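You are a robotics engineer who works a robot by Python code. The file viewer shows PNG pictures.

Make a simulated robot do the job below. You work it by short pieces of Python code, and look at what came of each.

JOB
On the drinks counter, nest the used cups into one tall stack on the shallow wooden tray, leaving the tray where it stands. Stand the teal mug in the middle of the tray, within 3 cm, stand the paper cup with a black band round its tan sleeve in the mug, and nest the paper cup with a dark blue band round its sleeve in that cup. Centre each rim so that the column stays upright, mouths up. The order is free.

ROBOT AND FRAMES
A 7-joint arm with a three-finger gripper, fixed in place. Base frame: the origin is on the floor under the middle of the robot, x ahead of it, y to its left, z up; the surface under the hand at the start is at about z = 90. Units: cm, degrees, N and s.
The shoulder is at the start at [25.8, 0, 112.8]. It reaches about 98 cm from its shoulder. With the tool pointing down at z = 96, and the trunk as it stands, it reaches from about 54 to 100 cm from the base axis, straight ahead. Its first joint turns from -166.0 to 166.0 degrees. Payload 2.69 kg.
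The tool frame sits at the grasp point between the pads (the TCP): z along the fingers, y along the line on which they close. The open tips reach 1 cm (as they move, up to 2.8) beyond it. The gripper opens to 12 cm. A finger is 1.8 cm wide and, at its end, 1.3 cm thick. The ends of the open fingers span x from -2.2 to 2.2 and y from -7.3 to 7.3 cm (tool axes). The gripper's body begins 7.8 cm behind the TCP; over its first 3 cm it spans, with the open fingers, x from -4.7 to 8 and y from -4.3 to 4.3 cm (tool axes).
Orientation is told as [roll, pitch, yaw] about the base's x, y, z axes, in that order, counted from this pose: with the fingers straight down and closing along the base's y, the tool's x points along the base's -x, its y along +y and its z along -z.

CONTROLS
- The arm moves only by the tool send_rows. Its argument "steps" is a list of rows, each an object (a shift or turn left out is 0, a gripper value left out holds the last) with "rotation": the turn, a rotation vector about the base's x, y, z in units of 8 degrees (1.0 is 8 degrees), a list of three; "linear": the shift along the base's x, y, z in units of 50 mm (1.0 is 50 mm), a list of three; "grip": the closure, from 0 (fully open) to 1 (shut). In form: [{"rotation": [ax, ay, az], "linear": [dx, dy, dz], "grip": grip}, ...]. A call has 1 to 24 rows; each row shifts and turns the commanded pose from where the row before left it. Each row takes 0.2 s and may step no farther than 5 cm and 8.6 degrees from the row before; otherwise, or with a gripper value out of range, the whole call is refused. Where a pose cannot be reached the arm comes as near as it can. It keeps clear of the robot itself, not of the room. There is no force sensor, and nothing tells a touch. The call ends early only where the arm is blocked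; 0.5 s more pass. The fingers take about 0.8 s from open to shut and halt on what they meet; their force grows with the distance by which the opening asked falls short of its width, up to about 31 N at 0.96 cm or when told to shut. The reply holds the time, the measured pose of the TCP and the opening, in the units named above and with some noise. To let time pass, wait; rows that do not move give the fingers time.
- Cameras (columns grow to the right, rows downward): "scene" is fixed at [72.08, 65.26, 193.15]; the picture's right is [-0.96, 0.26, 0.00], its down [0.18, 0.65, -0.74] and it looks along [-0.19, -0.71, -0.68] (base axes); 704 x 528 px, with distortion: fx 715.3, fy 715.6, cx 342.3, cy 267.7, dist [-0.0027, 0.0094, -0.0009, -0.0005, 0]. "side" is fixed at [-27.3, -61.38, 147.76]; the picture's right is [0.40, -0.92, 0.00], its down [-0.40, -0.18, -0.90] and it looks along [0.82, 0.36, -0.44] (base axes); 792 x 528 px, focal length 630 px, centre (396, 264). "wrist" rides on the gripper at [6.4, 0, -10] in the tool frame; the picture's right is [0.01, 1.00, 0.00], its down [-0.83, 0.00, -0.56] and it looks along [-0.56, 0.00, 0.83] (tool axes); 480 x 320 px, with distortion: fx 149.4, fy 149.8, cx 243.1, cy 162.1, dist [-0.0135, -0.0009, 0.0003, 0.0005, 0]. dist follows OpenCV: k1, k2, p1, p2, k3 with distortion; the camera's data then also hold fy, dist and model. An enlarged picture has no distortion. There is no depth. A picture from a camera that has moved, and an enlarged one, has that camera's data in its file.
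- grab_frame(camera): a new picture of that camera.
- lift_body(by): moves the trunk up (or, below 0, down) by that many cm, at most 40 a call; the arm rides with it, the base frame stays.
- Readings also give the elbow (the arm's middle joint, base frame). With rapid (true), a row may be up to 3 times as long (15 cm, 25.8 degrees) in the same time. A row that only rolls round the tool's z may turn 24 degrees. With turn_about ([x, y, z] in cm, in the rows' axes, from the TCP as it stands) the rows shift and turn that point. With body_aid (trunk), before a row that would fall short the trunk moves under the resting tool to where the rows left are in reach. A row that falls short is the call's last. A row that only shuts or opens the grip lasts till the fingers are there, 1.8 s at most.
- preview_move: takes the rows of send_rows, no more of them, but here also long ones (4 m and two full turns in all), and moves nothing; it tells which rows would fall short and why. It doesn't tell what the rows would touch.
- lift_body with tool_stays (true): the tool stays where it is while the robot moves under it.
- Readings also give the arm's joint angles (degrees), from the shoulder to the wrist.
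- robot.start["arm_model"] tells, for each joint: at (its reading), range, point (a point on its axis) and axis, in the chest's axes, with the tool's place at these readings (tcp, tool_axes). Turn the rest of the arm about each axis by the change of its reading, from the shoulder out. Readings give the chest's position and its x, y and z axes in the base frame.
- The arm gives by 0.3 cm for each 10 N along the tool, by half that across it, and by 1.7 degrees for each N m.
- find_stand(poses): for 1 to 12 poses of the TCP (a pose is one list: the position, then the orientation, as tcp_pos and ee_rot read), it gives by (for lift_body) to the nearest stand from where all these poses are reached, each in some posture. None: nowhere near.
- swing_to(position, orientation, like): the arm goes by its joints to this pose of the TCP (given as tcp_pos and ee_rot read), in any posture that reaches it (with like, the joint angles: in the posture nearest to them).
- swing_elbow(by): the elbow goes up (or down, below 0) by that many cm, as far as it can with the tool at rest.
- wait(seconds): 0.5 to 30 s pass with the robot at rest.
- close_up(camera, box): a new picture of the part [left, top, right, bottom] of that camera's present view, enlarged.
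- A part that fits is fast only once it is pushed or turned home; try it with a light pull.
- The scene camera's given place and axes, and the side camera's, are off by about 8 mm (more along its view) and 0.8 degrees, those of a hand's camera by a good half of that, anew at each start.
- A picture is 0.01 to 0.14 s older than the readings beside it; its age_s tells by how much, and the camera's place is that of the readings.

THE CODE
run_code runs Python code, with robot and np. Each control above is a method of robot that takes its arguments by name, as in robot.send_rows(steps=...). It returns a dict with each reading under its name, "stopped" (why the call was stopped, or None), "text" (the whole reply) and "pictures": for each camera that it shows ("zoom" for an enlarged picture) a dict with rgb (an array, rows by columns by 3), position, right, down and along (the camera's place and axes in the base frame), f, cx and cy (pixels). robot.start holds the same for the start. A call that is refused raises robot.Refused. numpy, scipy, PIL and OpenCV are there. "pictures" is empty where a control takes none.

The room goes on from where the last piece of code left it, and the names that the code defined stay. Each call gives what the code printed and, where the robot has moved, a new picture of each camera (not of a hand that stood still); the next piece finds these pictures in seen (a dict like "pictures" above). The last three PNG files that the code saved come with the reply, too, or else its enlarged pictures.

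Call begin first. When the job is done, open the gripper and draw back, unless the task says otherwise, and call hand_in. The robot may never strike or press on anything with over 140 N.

Request:
begin()

```text
The code runs in /workdir/runs/start0.
clock: 0.0
tcp_pos: [37.78, -27.49, 133.28]
ee_rot: [-0.1, 0.0, 0.0]
grip_width: 11.98
joint angles: [41.8, -13.3, -18.9, 100.7, -4.3, 91.9, -60.4]
elbow: [20.85, 2.53, 151.9]
trunk travel left (down, up): [-42.5, 16.1]
chest position: [25.92, 0.06, 112.69]
chest axes: [[1.0, 0.0004, -0.0005], [-0.0004, 1.0, 0.0001], [0.0005, -0.0001, 1.0]]
at 0 s; pictures: scene, wrist, side
```

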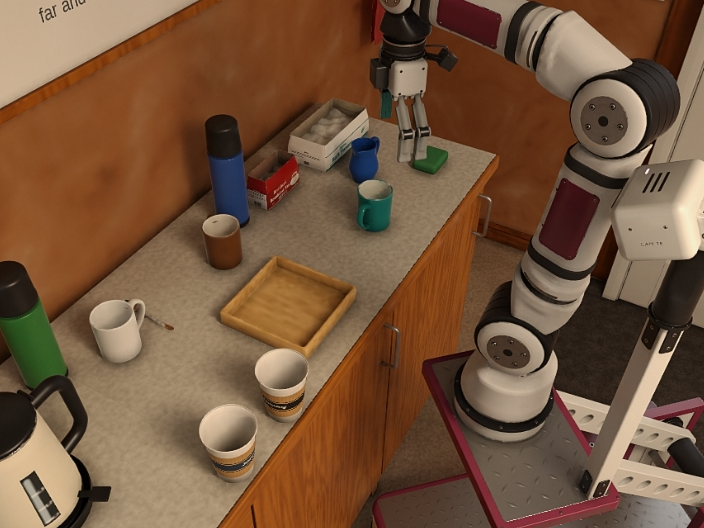

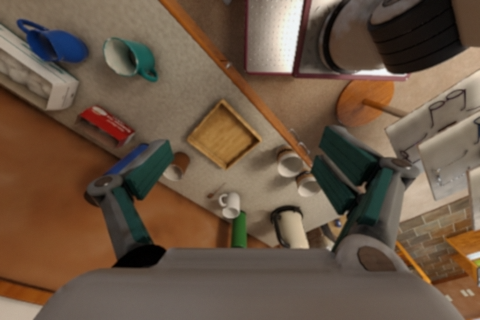

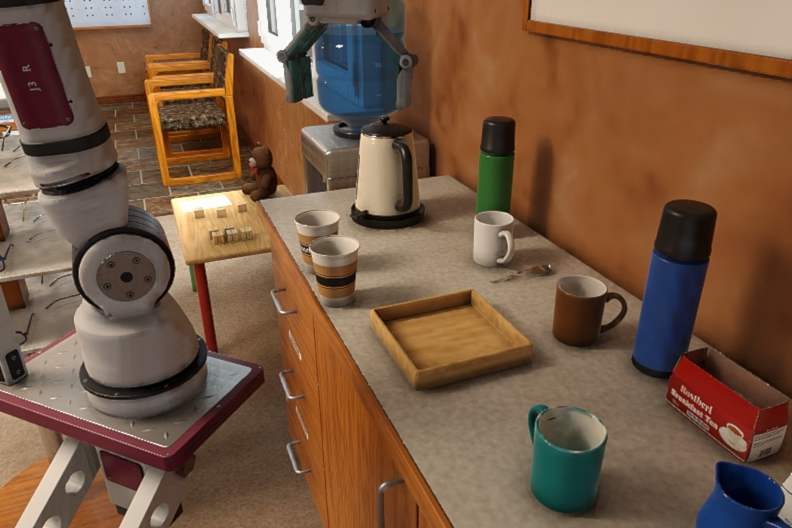

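```python
import json
print({k:v for k,v in robot.start.items() if k not in('pictures',)})
for c,p in robot.start['pictures'].items():
    print(c,{k:(v if k!='rgb' else v.shape) for k,v in p.items()})
from PIL import Image
z1=robot.close_up(camera='scene',box=[180,330,340,500])
z2=robot.close_up(camera='side',box=[270,190,390,320])
z3=robot.close_up(camera='side',box=[490,390,650,525])
for i,z in enumerate([z1,z2,z3]):
    p=z['pictures']['zoom']; print({k:(v if k!='rgb' else v.shape) for k,v in p.items()})
```

```text
{'stopped': None, 'text': 'clock: 0.0\ntcp_pos: [37.78, -27.49, 133.28]\nee_rot: [-0.1, 0.0, 0.0]\ngrip_width: 11.98\njoint angles: [41.8, -13.3, -18.9, 100.7, -4.3, 91.9, -60.4]\nelbow: [20.85, 2.53, 151.9]\ntrunk travel left (down, up): [-42.5, 16.1]\nchest position: [25.92, 0.06, 112.69]\nchest axes: [[1.0, 0.0004, -0.0005], [-0.0004, 1.0, 0.0001], [0.0005, -0.0001, 1.0]]', 'clock': 0.0, 'tcp_pos': [37.78, -27.49, 133.28], 'ee_rot': [-0.1, 0.0, 0.0], 'grip_width': 11.98, 'joint angles': [41.8, -13.3, -18.9, 100.7, -4.3, 91.9, -60.4], 'elbow': [20.85, 2.53, 151.9], 'trunk travel left (down, up)': [-42.5, 16.1], 'chest position': [25.92, 0.06, 112.69], 'chest axes': [[1.0, 0.0004, -0.0005], [-0.0004, 1.0, 0.0001], [0.0005, -0.0001, 1.0]], 'arm_model': {'at': [41.82, -13.33, -18.89, 100.68, -4.27, 91.95, -60.4], 'range': [[-164.0, 164.0], [-84.0, 118.0], [-147.0, 147.0], [2.0, 147.0], [-164.0, 164.0], [-115.0, 115.0], [-172.0, 172.0]], 'point': [[-0.05, 0.01, -15.64], [-0.06, 0.01, 0.14], [-2.08, 1.82, 11.58], [-5.0, 2.75, 39.14], [0.18, -6.95, 43.36], [11.86, -27.49, 44.17], [11.87, -27.49, 37.17]], 'axis': [[0.0005, -0.0001, -1.0], [0.6668, 0.7453, 0.0003], [-0.1723, 0.1538, 0.973], [0.8656, 0.4951, 0.075], [0.494, -0.8688, 0.0343], [0.8693, 0.4943, 0.0005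], [0.0006, 0.0, -1.0]], 'slides': [False, False, False, False, False, False, False], 'tcp': [11.88, -27.49, 20.63], 'tool_axes': [[-1.0, -0.0003, -0.0006], [-0.0003, 1.0, 0.0], [0.0006, 0.0, -1.0]]}}
scene {'position': array([ 72.08,  65.26, 193.15]), 'right': array([-0.9646,  0.2638,  0.    ]), 'down': array([ 0.1784,  0.6522, -0.7368]), 'along': array([-0.1944, -0.7107, -0.6761]), 'f': 715.3, 'cx': 342.3, 'cy': 267.7, 'fy': 715.6, 'dist': array([-0.0027,  0.0094, -0.0009, -0.0005,  0.    ]), 'model': 'radial', 'age_s': 0.04, 'rgb': (528, 704, 3)}
wrist {'position': array([ 31.24, -27.51, 143.1 ]), 'right': array([-4.2e-03,  1.0e+00,  1.0e-04]), 'down': array([0.831 , 0.0035, 0.5562]), 'along': array([ 0.5562,  0.0024, -0.8311]), 'f': 149.4, 'cx': 243.1, 'cy': 162.1, 'fy': 149.8, 'dist': array([-0.0135, -0.0009,  0.0003,  0.0005,  0.    ]), 'model': 'radial', 'age_s': 0.037, 'rgb': (320, 480, 3)}
side {'position': array([-27.3 , -61.38, 147.76]), 'right': array([ 0.3998, -0.9166,  0.    ]), 'down': array([-0.4047, -0.1765, -0.8972]), 'along': array([ 0.8224,  0.3587, -0.4415]), 'f': 630.3, 'cx': 396.0, 'cy': 264.0, 'age_s': 0.041, 'rgb': (528, 792, 3)}
{'position': array([ 72.08,  65.26, 193.15]), 'right': array([-0.9646,  0.2638,  0.    ]), 'down': array([ 0.1784,  0.6522, -0.7368]), 'along': array([-0.1944, -0.7107, -0.6761]), 'f': 2206.4, 'cx': 605.7, 'cy': -192.3, 'age_s': 0.04, 'rgb': (525, 704, 3)}
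{'position': array([-27.3 , -61.38, 147.76]), 'right': array([ 0.3998, -0.9166,  0.    ]), 'down': array([-0.4047, -0.1765, -0.8972]), 'along': array([ 0.8224,  0.3587, -0.4415]), 'f': 2560.2, 'cx': 664.1, 'cy': 300.6, 'age_s': 0.041, 'rgb': (528, 792, 3)}
{'position': array([-27.3 , -61.38, 147.76]), 'right': array([ 0.3998, -0.9166,  0.    ]), 'down': array([-0.4047, -0.1765, -0.8972]), 'along': array([ 0.8224,  0.3587, -0.4415]), 'f': 2465.4, 'cx': -284.5, 'cy': -492.8, 'age_s': 0.041, 'rgb': (528, 792, 3)}
at 0 s; pictures: 002_zoom.png, 003_zoom.png, 004_zoom.png
```

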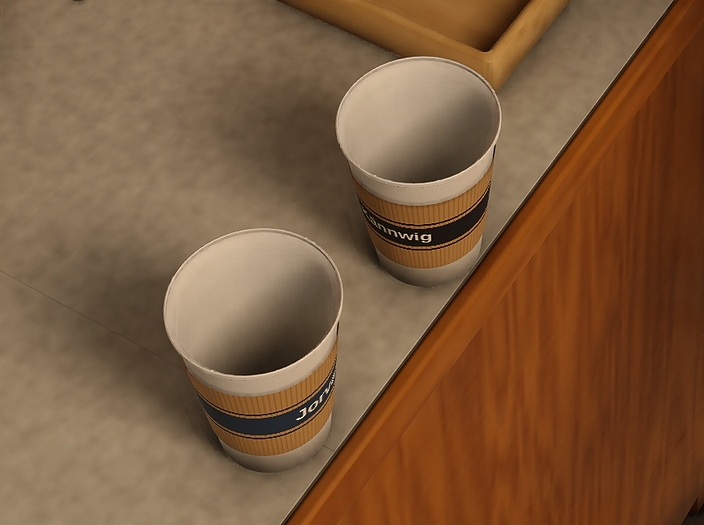

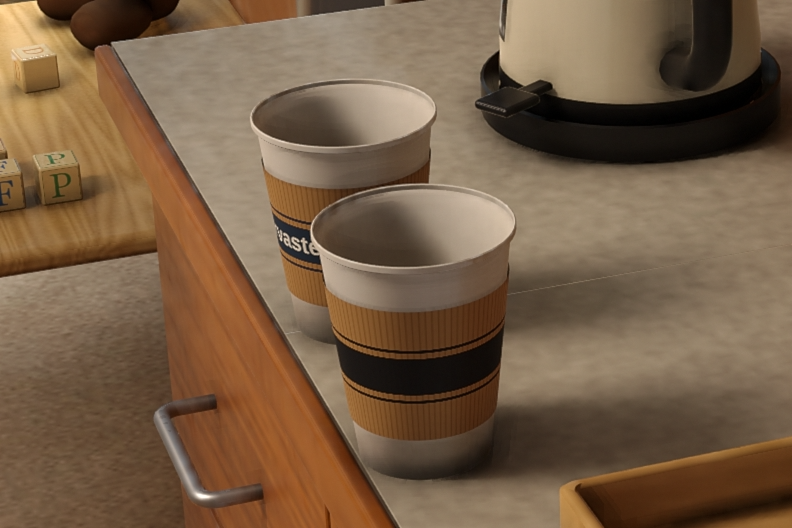

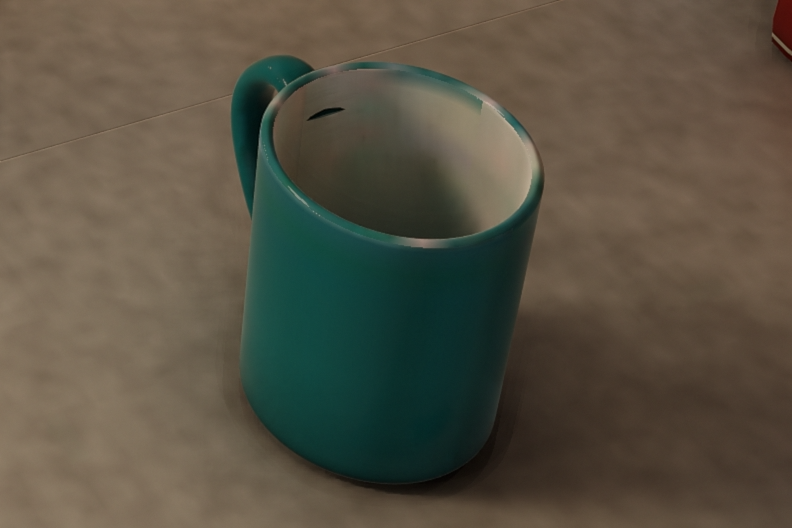

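```python
import cv2
from PIL import Image
from scipy.optimize import least_squares
from scipy.spatial.transform import Rotation as Rot
def K(p): return np.array([[p['f'],0,p['cx']],[0,p.get('fy',p['f']),p['cy']],[0,0,1.]])
def Rm(p):
    R=np.array([p['right'],p['down'],p['along']],float); U,_,V=np.linalg.svd(R); return U@V
def ray(p,uv):
    d=np.array(p.get('dist',np.zeros(5)),float)
    n=cv2.undistortPoints(np.array([[uv]],float),K(p),d)[0,0]
    v=Rm(p).T@np.array([n[0],n[1],1]); return np.array(p['position'],float),v/np.linalg.norm(v)
def onz(p,uv,z):
    o,v=ray(p,uv); return o+v*(z-o[2])/v[2]
def proj(p,P):
    P=np.atleast_2d(np.array(P,float)); Q=(P-np.array(p['position']))@Rm(p).T
    d=np.array(p.get('dist',np.zeros(5)),float)
    return cv2.projectPoints(Q,np.zeros(3),np.zeros(3),K(p),d)[0][:,0]
def tri(obs):
    A=np.zeros((3,3));b=np.zeros(3)
    for p,uv in obs:
        o,v=ray(p,uv);M=np.eye(3)-np.outer(v,v);A+=M;b+=M@o
    X=np.linalg.solve(A,b)
    return X,[round(float(np.linalg.norm(np.cross(X-ray(p,uv)[0],ray(p,uv)[1]))),2) for p,uv in obs]
def circ(c,r,n=120):
    t=np.linspace(0,2*np.pi,n);return np.c_[c[0]+r*np.cos(t),c[1]+r*np.sin(t),np.full(n,c[2])]
def save(img,name): Image.fromarray(np.ascontiguousarray(img)).save(name)
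def zoom(cam,box): return robot.close_up(camera=cam,box=box)['pictures']['zoom']
S0=robot.start['pictures']
Zs_c,Zd_c,Zd_m=[z['pictures']['zoom'] for z in (z1,z2,z3)]
Zs_m=zoom('scene',[330,165,420,245])
Zs_t=zoom('scene',[205,240,375,370])
Zd_t=zoom('side',[355,275,550,405])
```

```text
at 0 s; pictures: 005_zoom.png, 006_zoom.png, 007_zoom.png
```

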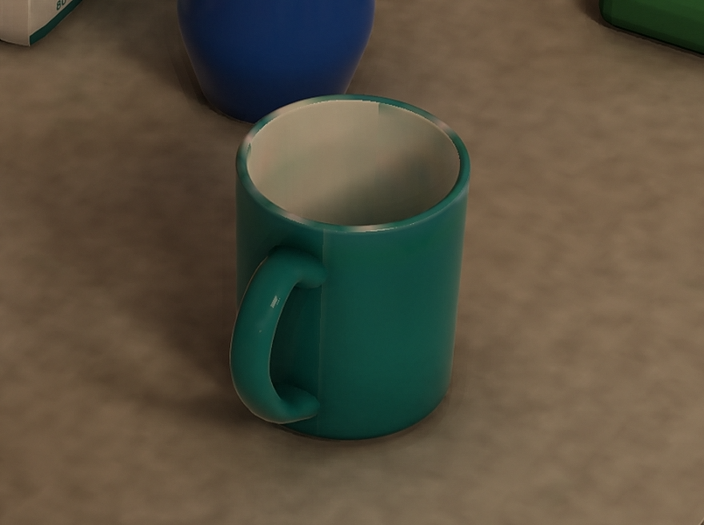

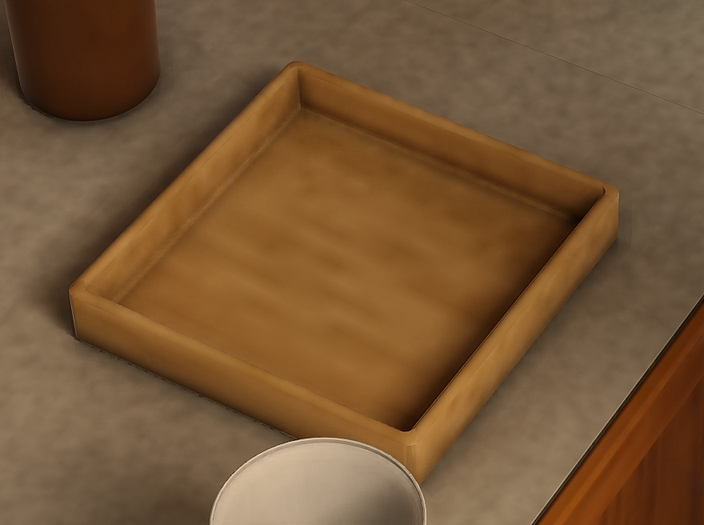

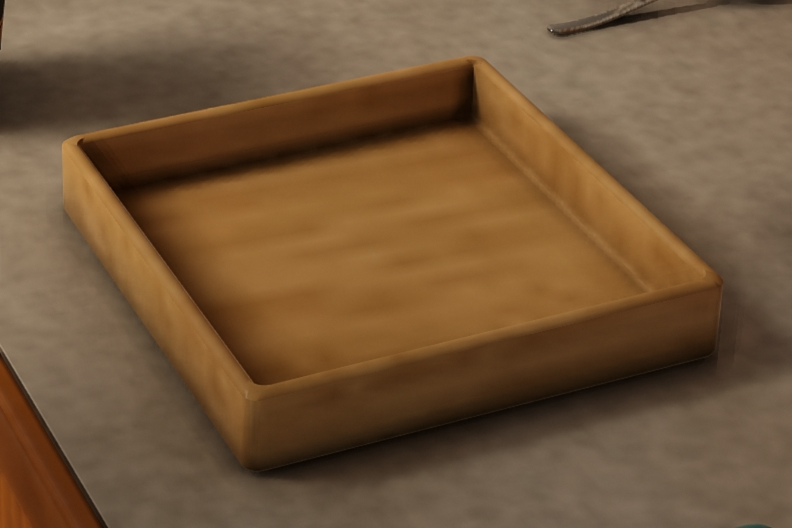

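```python
cs=[((295,63),(720,282)),((617,191),(250,396)),((412,439),(66,143)),((71,291),(478,59))]
T=[]
for a,b in cs:
    X,e=tri([(Zs_t,a),(Zd_t,b)]);T.append(X);print(X.round(2),e)
T=np.array(T);print('tray',T.mean(0),[np.linalg.norm(T[i]-T[i-1]) for i in range(4)])
def fitcirc(obs,x0):
    def res(x):
        out=[]
        for p,pts in obs:
            for uv in pts:
                o,v=ray(p,uv);P=o+v*(x[2]-o[2])/v[2]
                out.append((np.hypot(P[0]-x[0],P[1]-x[1])-x[3])*(abs(v[2])**.5))
        return out
    r=least_squares(res,x0);return r.x.round(2),np.abs(r.fun).max().round(2)
black=[(Zs_c,[(336,120),(501,117),(418,56),(418,185),(360,73),(478,73),(360,167),(478,165)]),(Zd_c,[(310,230),(517,222),(414,183),(412,273),(340,200),(490,196),(340,260),(490,255)])]
blue=[(Zs_c,[(164,307),(343,295),(255,228),(250,376),(190,252),(320,248),(190,355),(320,350)]),(Zd_c,[(250,116),(438,107),(345,78),(345,152),(280,89),(410,85),(280,143),(410,138)])]
mug=[(Zs_m,[(236,162),(471,165),(350,94),(355,232),(270,115),(436,114),(272,212),(440,210)]),(Zd_m,[(259,135),(544,180),(370,62),(420,248),(300,78),(490,95),(310,210),(510,227)])]
print('black',fitcirc(black,[60,0,100,4]));print('blue',fitcirc(blue,[70,10,100,4]));print('mug',fitcirc(mug,[30,-45,100,4]))
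print(onz(Zd_t,(250,469),90),onz(Zd_t,(716,354),90),onz(Zs_t,(76,338),90),onz(Zs_t,(617,235),90))
```

```text
[ 56.03 -47.64  93.27] [0.47, 0.47]
[ 42.45 -33.89  93.15] [0.35, 0.35]
[ 55.9  -20.38  93.33] [0.14, 0.14]
[ 69.59 -33.96  93.34] [0.28, 0.28]
tray [ 55.99249296 -33.96481788  93.2728152 ] [np.float64(19.25921475586575), np.float64(19.32289548205636), np.float64(19.064305633260286), np.float64(19.284378328269774)]
black (array([ 61.81, -10.45, 101.16,   4.5 ]), np.float64(0.18))
blue (array([ 71.98,  -1.19, 101.24,   4.49]), np.float64(0.24))
mug (array([ 31.78, -56.67,  99.17,   3.99]), np.float64(0.64))
[ 42.79157113 -34.11459567  90.        ] [ 56.68901667 -48.01510897  90.        ] [ 69.58161356 -33.70228949  90.        ] [ 42.23143205 -33.56382459  90.        ]
at 0 s; pictures: none, as the robot has not moved
```

```python
R0=np.diag([-1.,1,-1])
def rpyR(r): return Rot.from_euler('xyz',r,degrees=True)
state={'pos':np.array(robot.start['tcp_pos'],float),'rot':rpyR([0,0,0]),'grip':0.0}
last=robot.start
def rows_to(pos,rpy,step=4.0,astep=7.5,frm=None):
    p0,r0=(state['pos'],state['rot']) if frm is None else frm
    d=np.array(pos,float)-p0; rv=(rpyR(rpy)*r0.inv()).as_rotvec(degrees=True)
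    n=int(max(1,np.ceil(np.linalg.norm(d)/step),np.ceil(np.linalg.norm(rv)/astep)))
    return [{'linear':list(map(float,d/n/5)),'rotation':list(map(float,rv/n/8))} for _ in range(n)]
def show(r): print('t',r['clock'],'tcp',r['tcp_pos'],'rot',r['ee_rot'],'w',r['grip_width'],'q',r['joint angles'],'stopped',r['stopped'])
def go(pos,rpy,step=4.0,astep=7.5):
    global last
    rows=rows_to(pos,rpy,step,astep)
    for i in range(0,len(rows),24):
        r=robot.send_rows(steps=rows[i:i+24]); last=r
        if r['stopped']:
            print(r['text']); state['pos']=np.array(r['tcp_pos']);state['rot']=rpyR(r['ee_rot']); raise RuntimeError('stopped')
    state['pos']=np.array(pos,float);state['rot']=rpyR(rpy)
    show(r);return r
print(robot.preview_move(steps=rows_to([33,-55,118],[0,0,50]))['text'])
r=go([33,-55,118],[0,0,50])
print(r['text'])
```

```text
every row is in reach
t 2.7 tcp [33.05, -54.54, 117.75] rot [-0.1, 0.2, 50.3] w 11.98 q [63.1, 27.6, -29.3, 79.2, 13.5, 76.4, -142.9] stopped None
clock: 2.7
tcp_pos: [33.05, -54.54, 117.75]
ee_rot: [-0.1, 0.2, 50.3]
grip_width: 11.98
joint angles: [63.1, 27.6, -29.3, 79.2, 13.5, 76.4, -142.9]
elbow: [33.55, -19.99, 145.87]
joints allow a turn about the tool's z of: [350.0, -30.0]
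trunk travel left (down, up): [-42.5, 16.1]
chest position: [25.91, -0.15, 112.7]
chest axes: [[1.0, -0.0001, -0.0005], [0.0001, 1.0, 0.0008], [0.0005, -0.0008, 1.0]]
at 3 s; pictures: scene, wrist, side
```

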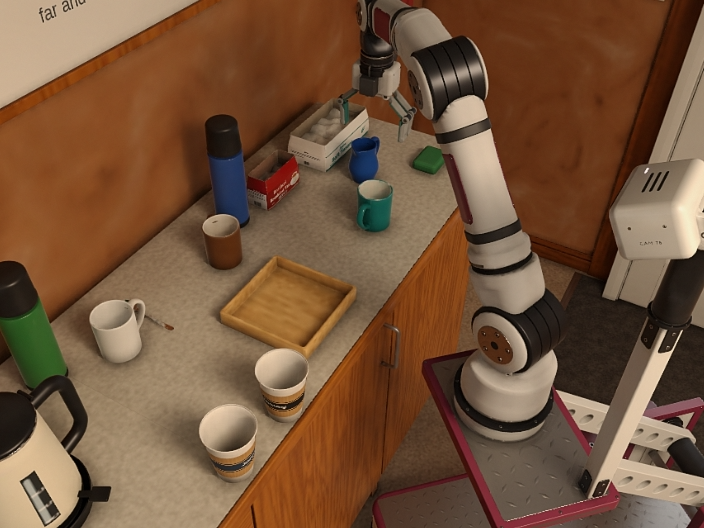

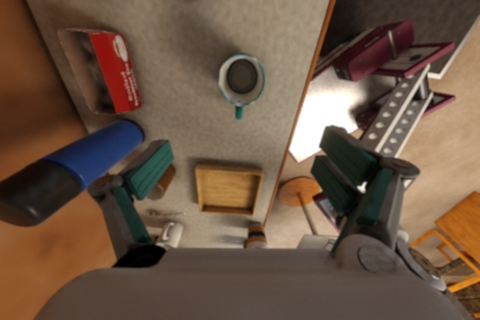

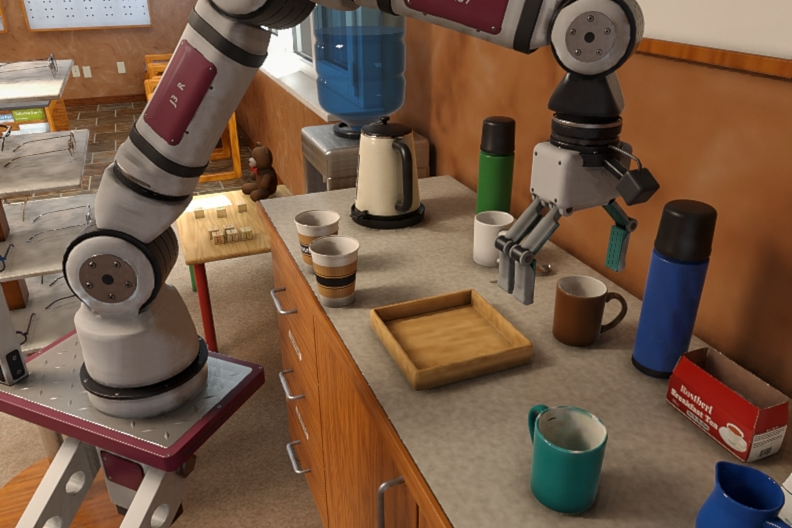

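```python
for i in range(3): show(robot.wait(seconds=0.5))
W1=zoom('wrist',[195,40,295,130])
print({k:v for k,v in W1.items() if k!='rgb'})
W1t=zoom('wrist',[175,150,285,225])
```

```text
t 3.2 tcp [33.06, -54.54, 117.74] rot [-0.1, 0.2, 50.1] w 11.98 q [63.1, 27.6, -29.3, 79.2, 13.5, 76.4, -142.9] stopped None
t 3.7 tcp [33.06, -54.54, 117.73] rot [-0.1, 0.2, 50.1] w 11.98 q [63.1, 27.7, -29.3, 79.2, 13.5, 76.4, -142.9] stopped None
t 4.2 tcp [33.06, -54.54, 117.73] rot [-0.1, 0.2, 50.1] w 11.98 q [63.1, 27.7, -29.3, 79.2, 13.5, 76.4, -142.9] stopped None
{'position': array([ 28.8 , -59.67, 127.91]), 'right': array([-0.7708,  0.6371, -0.0042]), 'down': array([0.5285, 0.643 , 0.5542]), 'along': array([ 0.3558,  0.425 , -0.8323]), 'f': 523.8, 'cx': 233.4, 'cy': 432.2, 'age_s': 0.049}
at 4 s; pictures: scene, wrist, side, 014_zoom.png, 015_zoom.png
```

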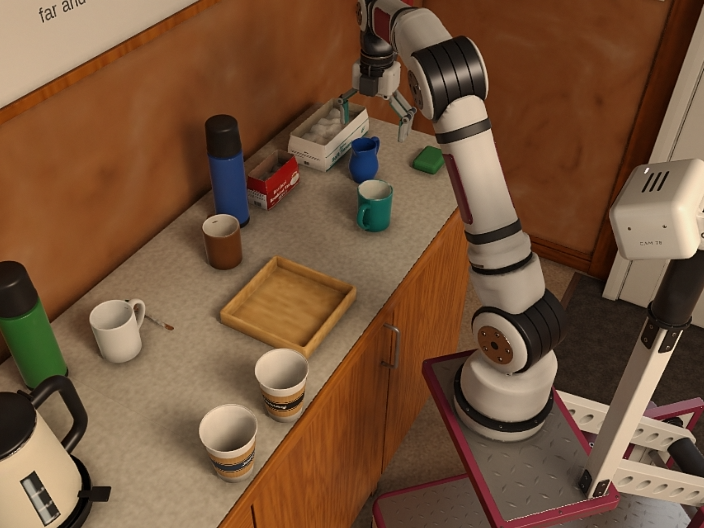

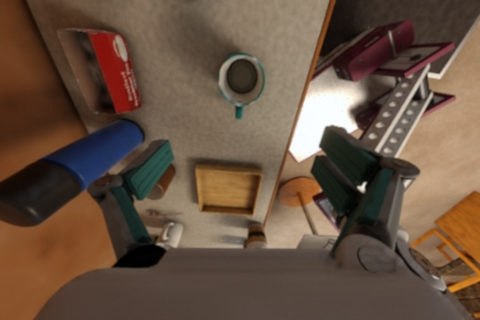

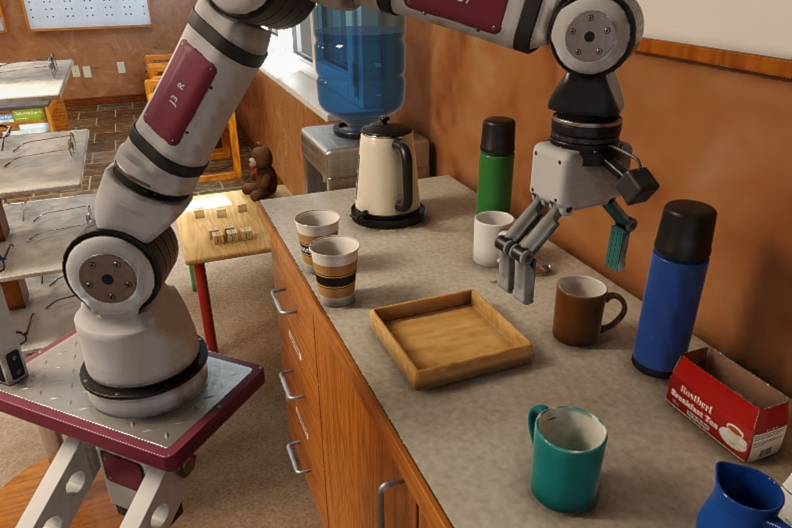

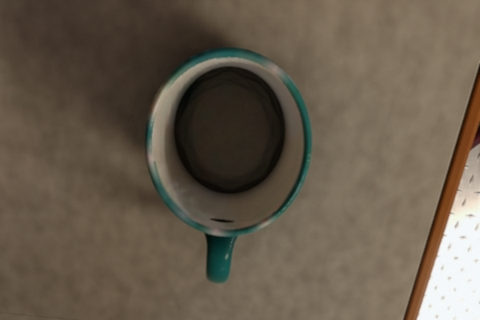

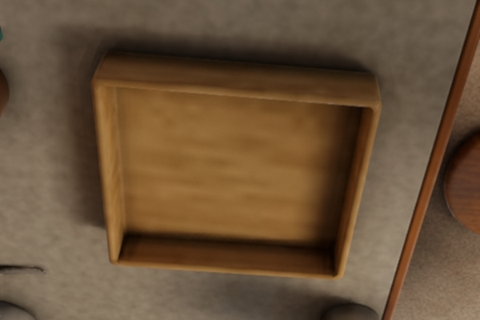

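```python
wm=[(W1,[(146,145),(312,143),(229,47),(226,236),(170,78),(289,77),(168,207),(288,207)])]
def fitz(obs,z,x0):
    def res(x):
        return [np.hypot(*(onz(p,uv,z)[:2]-x[:2]))-x[2] for p,pts in obs for uv in pts]
    r=least_squares(res,x0);return r.x.round(2),np.abs(r.fun).max().round(2)
for z in (99,99.5,100): print(z,'wrist',fitz(wm,z,[31,-56,4]),'scene',fitz(mug[:1],z,[31,-56,4]),'side',fitz(mug[1:],z,[31,-56,4]))
print(fitcirc(wm+mug[:1],[31,-56,99,4]),fitcirc(wm+mug[1:],[31,-56,99,4]))
print('handle',onz(W1,(217,281),97),onz(W1,(220,238),98.5))
Tw=np.array([onz(W1t,uv,93.25) for uv in [(93,80),(381,105),(343,278),(110,264)]]);print(Tw,Tw.mean(0))
```

```text
99 wrist (array([ 30.8 , -57.79,   4.03]), np.float64(0.07)) scene (array([ 31.27, -56.35,   3.92]), np.float64(0.07)) side (array([ 32.47, -57.19,   4.03]), np.float64(0.1))
99.5 wrist (array([ 30.76, -57.83,   3.96]), np.float64(0.07)) scene (array([ 31.48, -55.71,   3.9 ]), np.float64(0.07)) side (array([ 31.86, -57.23,   3.99]), np.float64(0.1))
100 wrist (array([ 30.73, -57.86,   3.89]), np.float64(0.06)) scene (array([ 31.7 , -55.06,   3.88]), np.float64(0.07)) side (array([ 31.24, -57.28,   3.95]), np.float64(0.1))
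(array([ 30.85, -57.72,  97.97,   4.09]), np.float64(0.19)) (array([ 30.7 , -57.66, 100.47,   3.87]), np.float64(0.33))
handle [ 35.8834633  -52.83422409  97.        ] [ 33.88934344 -54.84392919  98.5       ]
[[ 55.71476087 -48.91735034  93.25      ]
 [ 41.91197473 -34.7997065   93.25      ]
 [ 55.40177838 -21.40456995  93.25      ]
 [ 69.50732319 -35.33714017  93.25      ]] [ 55.63395929 -35.11469174  93.25      ]
at 4 s; pictures: none, as the robot has not moved
```

```python
def sync():
    state['pos']=np.array(last['tcp_pos'],float)
def wz(P,half=45):
    p=robot.grab_frame(camera='wrist')['pictures']['wrist']
    u,v=proj(p,P)[0]
    box=[int(max(0,u-half*1.5)),int(max(0,v-half)),int(min(480,u+half*1.5)),int(min(320,v+half))]
    z=zoom('wrist',box); z=dict(z); z['tcp']=np.array(last['tcp_pos']); z['rot']=np.array(last['ee_rot']); z['full']=p
    return z
M=[31,-57.3,99.5]
W1=dict(W1);W1['tcp']=np.array([33.06,-54.54,117.73]);W1['rot']=np.array([-0.1,0.2,50.1])
Wm=[]
for yaw in (-40,-130):
    go([31,-57.3,110],[0,0,yaw]); last=robot.wait(seconds=0.5); show(last)
    Wm.append(wz(M,55))
go([31,-57.3,110],[0,0,45]); last=robot.wait(seconds=0.5); show(last)
Wm.append(wz(M,55))
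```

```text
t 7.2 tcp [31.14, -57.41, 109.89] rot [0.1, 0.2, -39.9] w 11.98 q [56.6, 39.2, -46.0, 81.4, 28.6, 71.5, -65.3] stopped None
t 7.7 tcp [31.17, -57.4, 109.91] rot [0.1, 0.1, -39.9] w 11.98 q [56.6, 39.2, -46.0, 81.4, 28.6, 71.5, -65.4] stopped None
t 10.8 tcp [31.02, -57.43, 110.02] rot [-0.1, 0.0, -130.0] w 11.98 q [48.5, 47.5, -65.0, 81.3, 43.0, 78.2, 15.1] stopped None
t 11.3 tcp [31.05, -57.41, 110.06] rot [-0.1, 0.0, -129.9] w 11.98 q [48.5, 47.5, -65.0, 81.3, 43.0, 78.3, 15.1] stopped None
t 16.5 tcp [31.0, -57.42, 110.07] rot [0.4, 0.0, 45.5] w 11.98 q [67.4, 34.6, -27.2, 81.1, 16.0, 68.4, -141.8] stopped None
t 17.0 tcp [31.0, -57.35, 110.17] rot [0.3, 0.1, 45.2] w 11.98 q [67.3, 34.5, -27.3, 81.1, 16.0, 68.4, -141.7] stopped None
at 17 s; pictures: scene, wrist, side, 020_zoom.png, 024_zoom.png, 028_zoom.png
```

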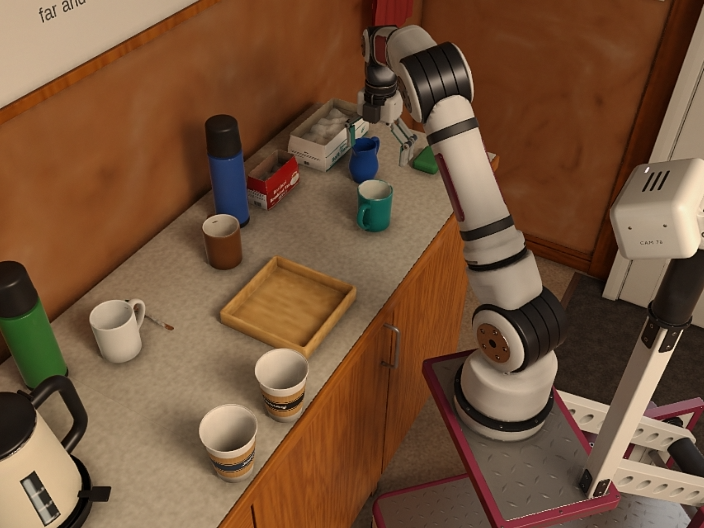

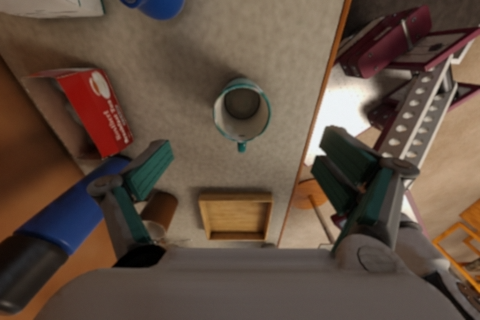

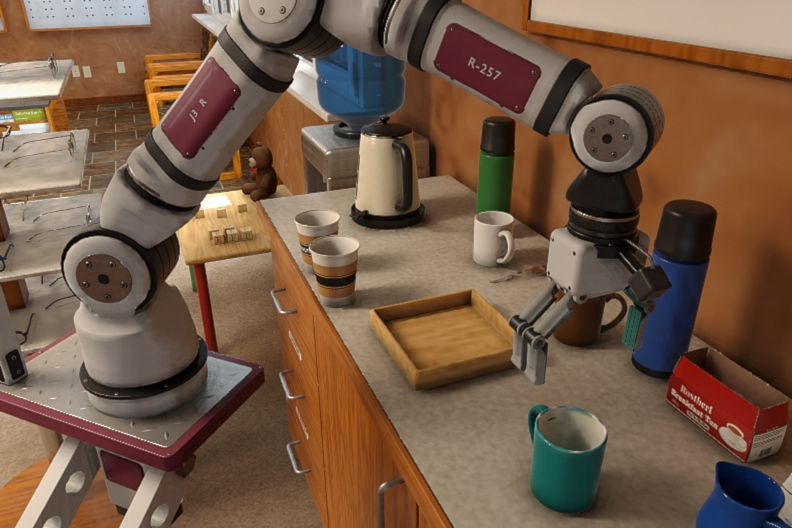

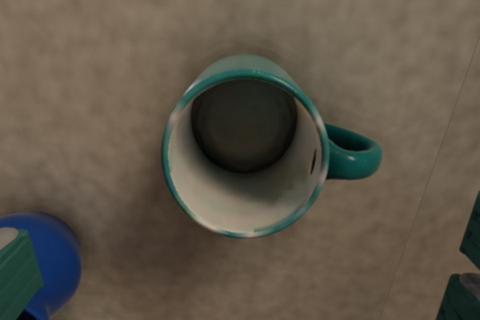

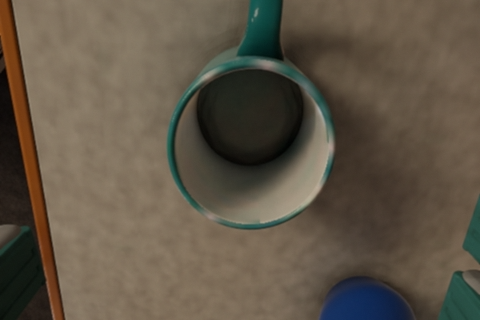

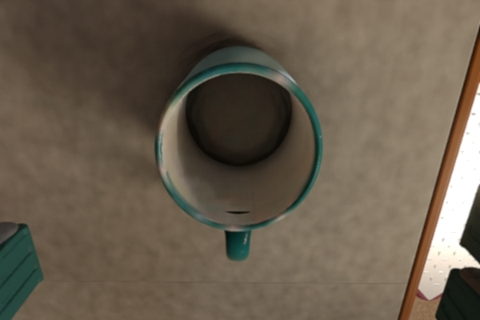

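```python
pm=[[(162,150),(329,152),(246,69),(246,238),(186,93),(305,94),(187,213),(306,211)],
    [(167,140),(335,145),(251,57),(251,230),(192,83),(310,82),(192,205),(311,205)],
    [(155,146),(323,146),(238,62),(238,231),(180,87),(298,87),(180,207),(298,207)]]
for w,pts in zip(Wm,pm): print(fitz([(w,pts)],99.5,[31,-57,4]))
def corr(p,c):
    q=dict(p);R=Rm(p);R2=Rot.from_rotvec(c[3:6],degrees=True).as_matrix()@R
    q['right'],q['down'],q['along']=R2;q['position']=np.array(p['position'])+R.T@c[:3];return q
def rimres(p,pts,x):
    out=[]
    for uv in pts:
        o,v=ray(p,uv);P=o+v*(x[2]-o[2])/v[2]
        out.append((np.hypot(P[0]-x[0],P[1]-x[1])-x[3])*(abs(v[2])**.5))
    return out
obsM=list(zip(Wm,pm))+wm
def res(x):
    c=x[4:10];out=[]
    for p,pts in obsM: out+=rimres(corr(p,c),pts,x[:4])
    return np.r_[np.array(out)/0.08,c[:3]/0.3,c[3:]/0.3]
r=least_squares(res,[31,-57,99.5,4,0,0,0,0,0,0]);print(r.x.round(2),np.abs(r.fun).max())
cw=r.x[4:];xm=r.x[:4]
def over(p,curves,s=2):
    im=cv2.resize(p['rgb'],None,fx=s,fy=s,interpolation=cv2.INTER_CUBIC).copy()
    for C in curves:
        for u,v in proj(p,C):
            if abs(u)<5000 and abs(v)<5000: cv2.circle(im,(int(round((u+.5)*s-.5)),int(round((v+.5)*s-.5))),1,(255,0,0),-1)
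    return im
ims=[over(corr(p,cw),[circ(xm[:3],xm[3],50),circ([xm[0],xm[1],90],xm[3],30)]) for p,_ in obsM]
save(np.vstack([np.hstack(ims[:2]),np.hstack(ims[2:])]),'o.png')
```

```text
(array([ 31.03, -57.13,   3.96]), np.float64(0.03))
(array([ 31.67, -57.22,   3.97]), np.float64(0.04))
(array([ 30.83, -57.69,   3.97]), np.float64(0.01))
[ 3.126e+01 -5.749e+01  9.993e+01  3.900e+00 -1.100e-01  3.800e-01
  2.500e-01  2.800e-01  9.000e-02  8.000e-02] 1.2785373361905559
at 17 s; pictures: o.png
```

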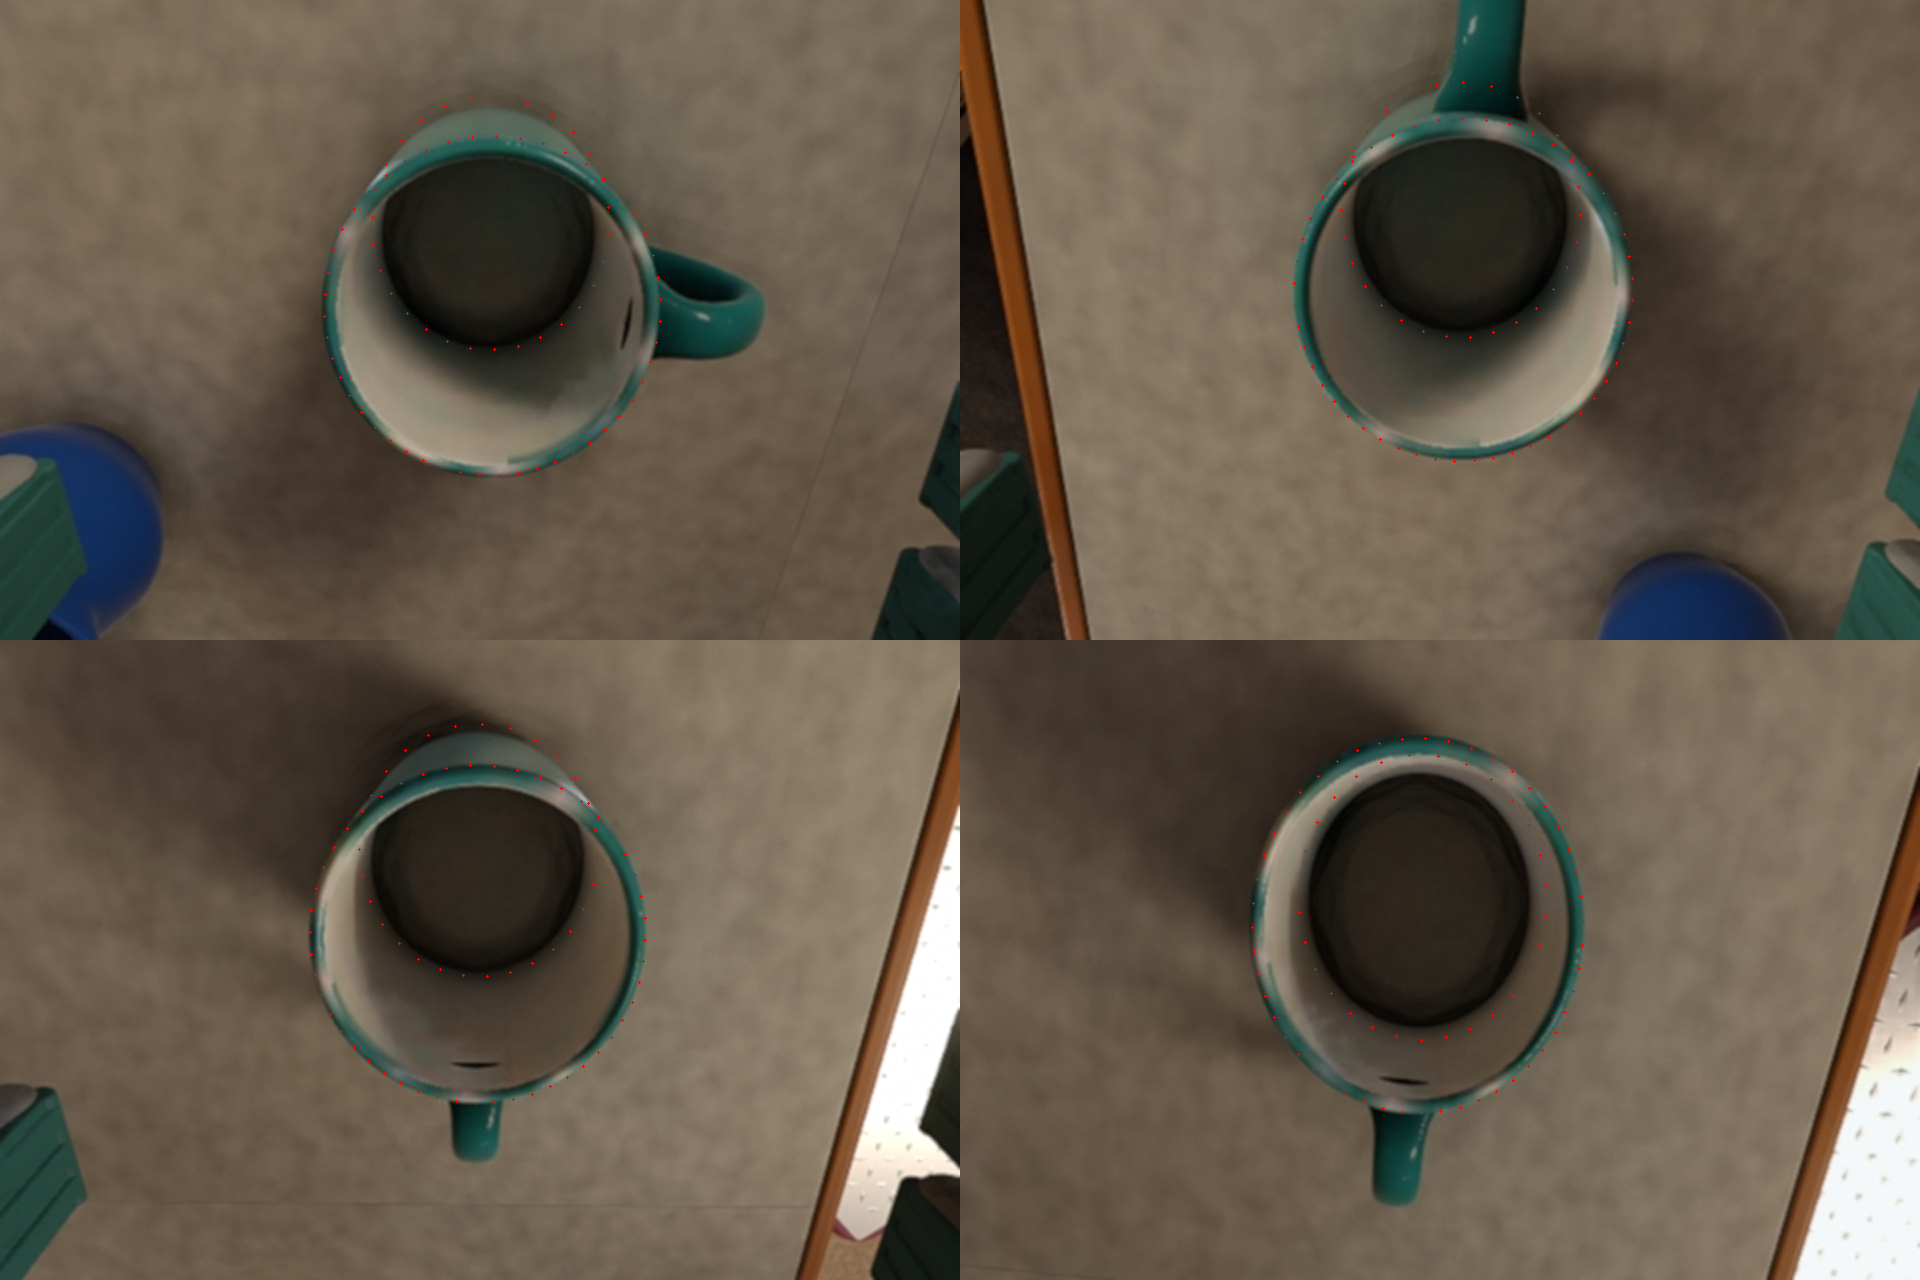

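```python
go([31.2,-57.4,114],[0,0,45])
go([50,-38,114],[0,0,45]); last=robot.wait(seconds=0.5); show(last)
Wt=wz([56,-34.5,93],70)
go([62,-11,112],[0,0,-45]); last=robot.wait(seconds=0.5); show(last)
Wk1=wz([62,-11,101],55)
Wt2=wz([56,-34.5,93],60)
```

```text
t 17.8 tcp [31.4, -57.39, 113.99] rot [0.4, 0.1, 45.2] w 11.98 q [67.4, 33.0, -27.5, 76.7, 14.9, 74.1, -140.3] stopped None
t 19.9 tcp [49.99, -37.9, 113.88] rot [-0.1, 0.1, 45.2] w 11.98 q [38.1, 13.3, -22.7, 105.2, 5.8, 62.4, -108.1] stopped None
t 20.4 tcp [49.98, -37.92, 113.87] rot [-0.1, 0.1, 45.2] w 11.98 q [38.2, 13.3, -22.7, 105.2, 5.9, 62.5, -108.1] stopped None
t 23.5 tcp [62.03, -10.77, 112.25] rot [-0.4, 0.0, -45.1] w 11.98 q [4.7, 4.1, -12.3, 119.3, 0.6, 56.8, 27.9] stopped None
t 24.0 tcp [62.01, -10.8, 112.24] rot [-0.4, 0.0, -45.0] w 11.98 q [4.8, 4.1, -12.3, 119.3, 0.8, 56.8, 27.5] stopped None
at 24 s; pictures: scene, wrist, side, 034_zoom.png, 038_zoom.png, 040_zoom.png
```

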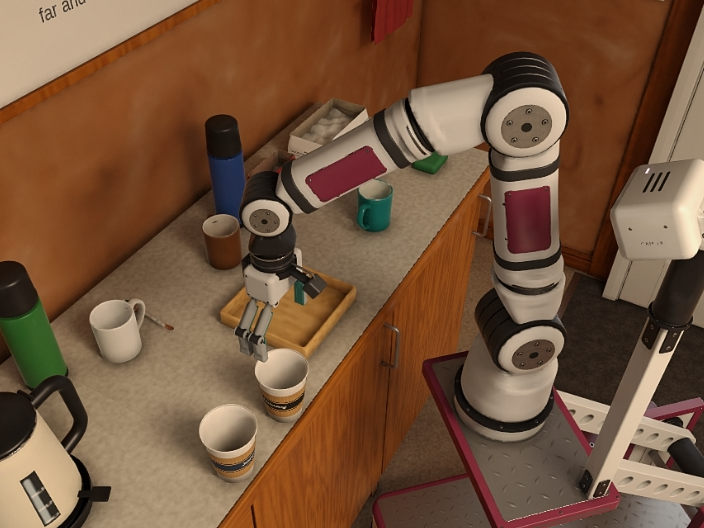

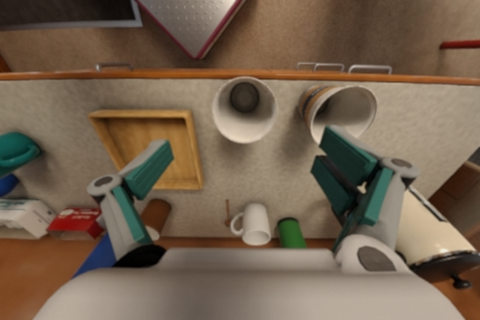

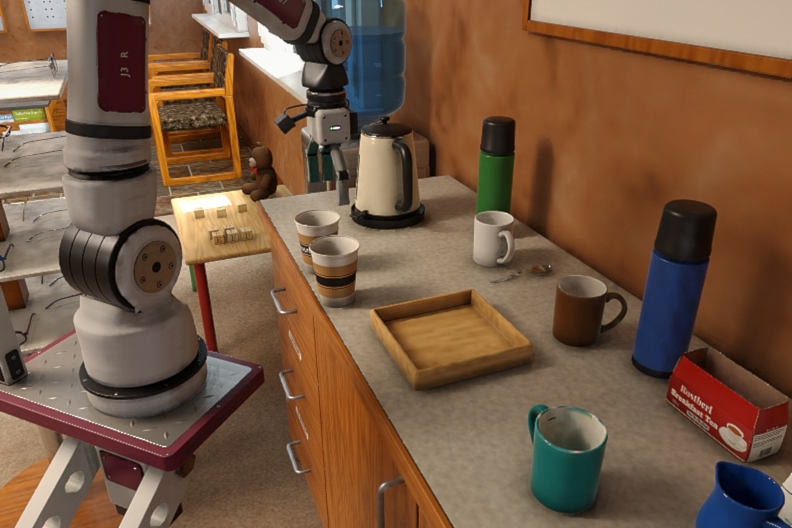

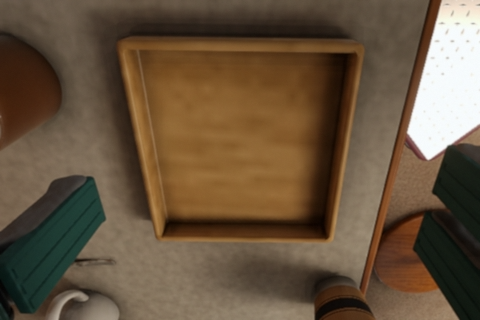

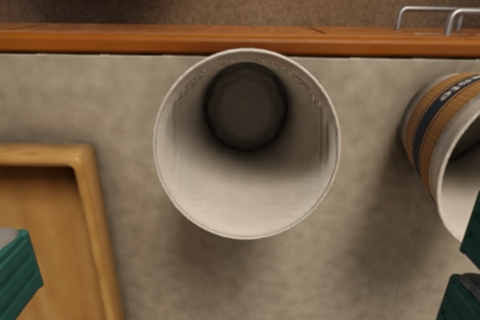

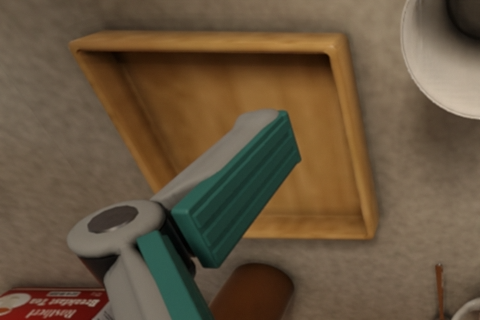

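```python
go([72,-1.5,112],[0,0,-45]); last=robot.wait(seconds=0.5); show(last)
Wb1=wz([72,-1.5,101],55)
go([68,-5,114],[0,0,45]); last=robot.wait(seconds=0.5); show(last)
Wb2=wz([72,-1.5,101],55)
Wk2=wz([62,-11,101],55)
```

```text
t 25.9 tcp [71.84, -1.38, 112.23] rot [-0.4, 0.0, -45.0] w 11.98 q [-3.8, 15.2, -6.6, 104.6, 1.7, 60.5, 41.6] stopped None
t 26.4 tcp [71.84, -1.37, 112.23] rot [-0.4, 0.0, -45.0] w 11.98 q [-3.8, 15.2, -6.6, 104.6, 1.7, 60.5, 41.6] stopped None
t 29.5 tcp [67.94, -5.03, 113.95] rot [0.2, 0.1, 45.2] w 11.98 q [9.6, 9.2, 3.0, 109.4, -0.5, 61.6, -51.5] stopped None
t 30.0 tcp [67.92, -5.14, 113.97] rot [0.2, 0.0, 44.9] w 11.98 q [9.6, 9.2, 3.0, 109.4, -0.5, 61.6, -51.4] stopped None
at 30 s; pictures: scene, wrist, side, 045_zoom.png, 049_zoom.png, 051_zoom.png
```

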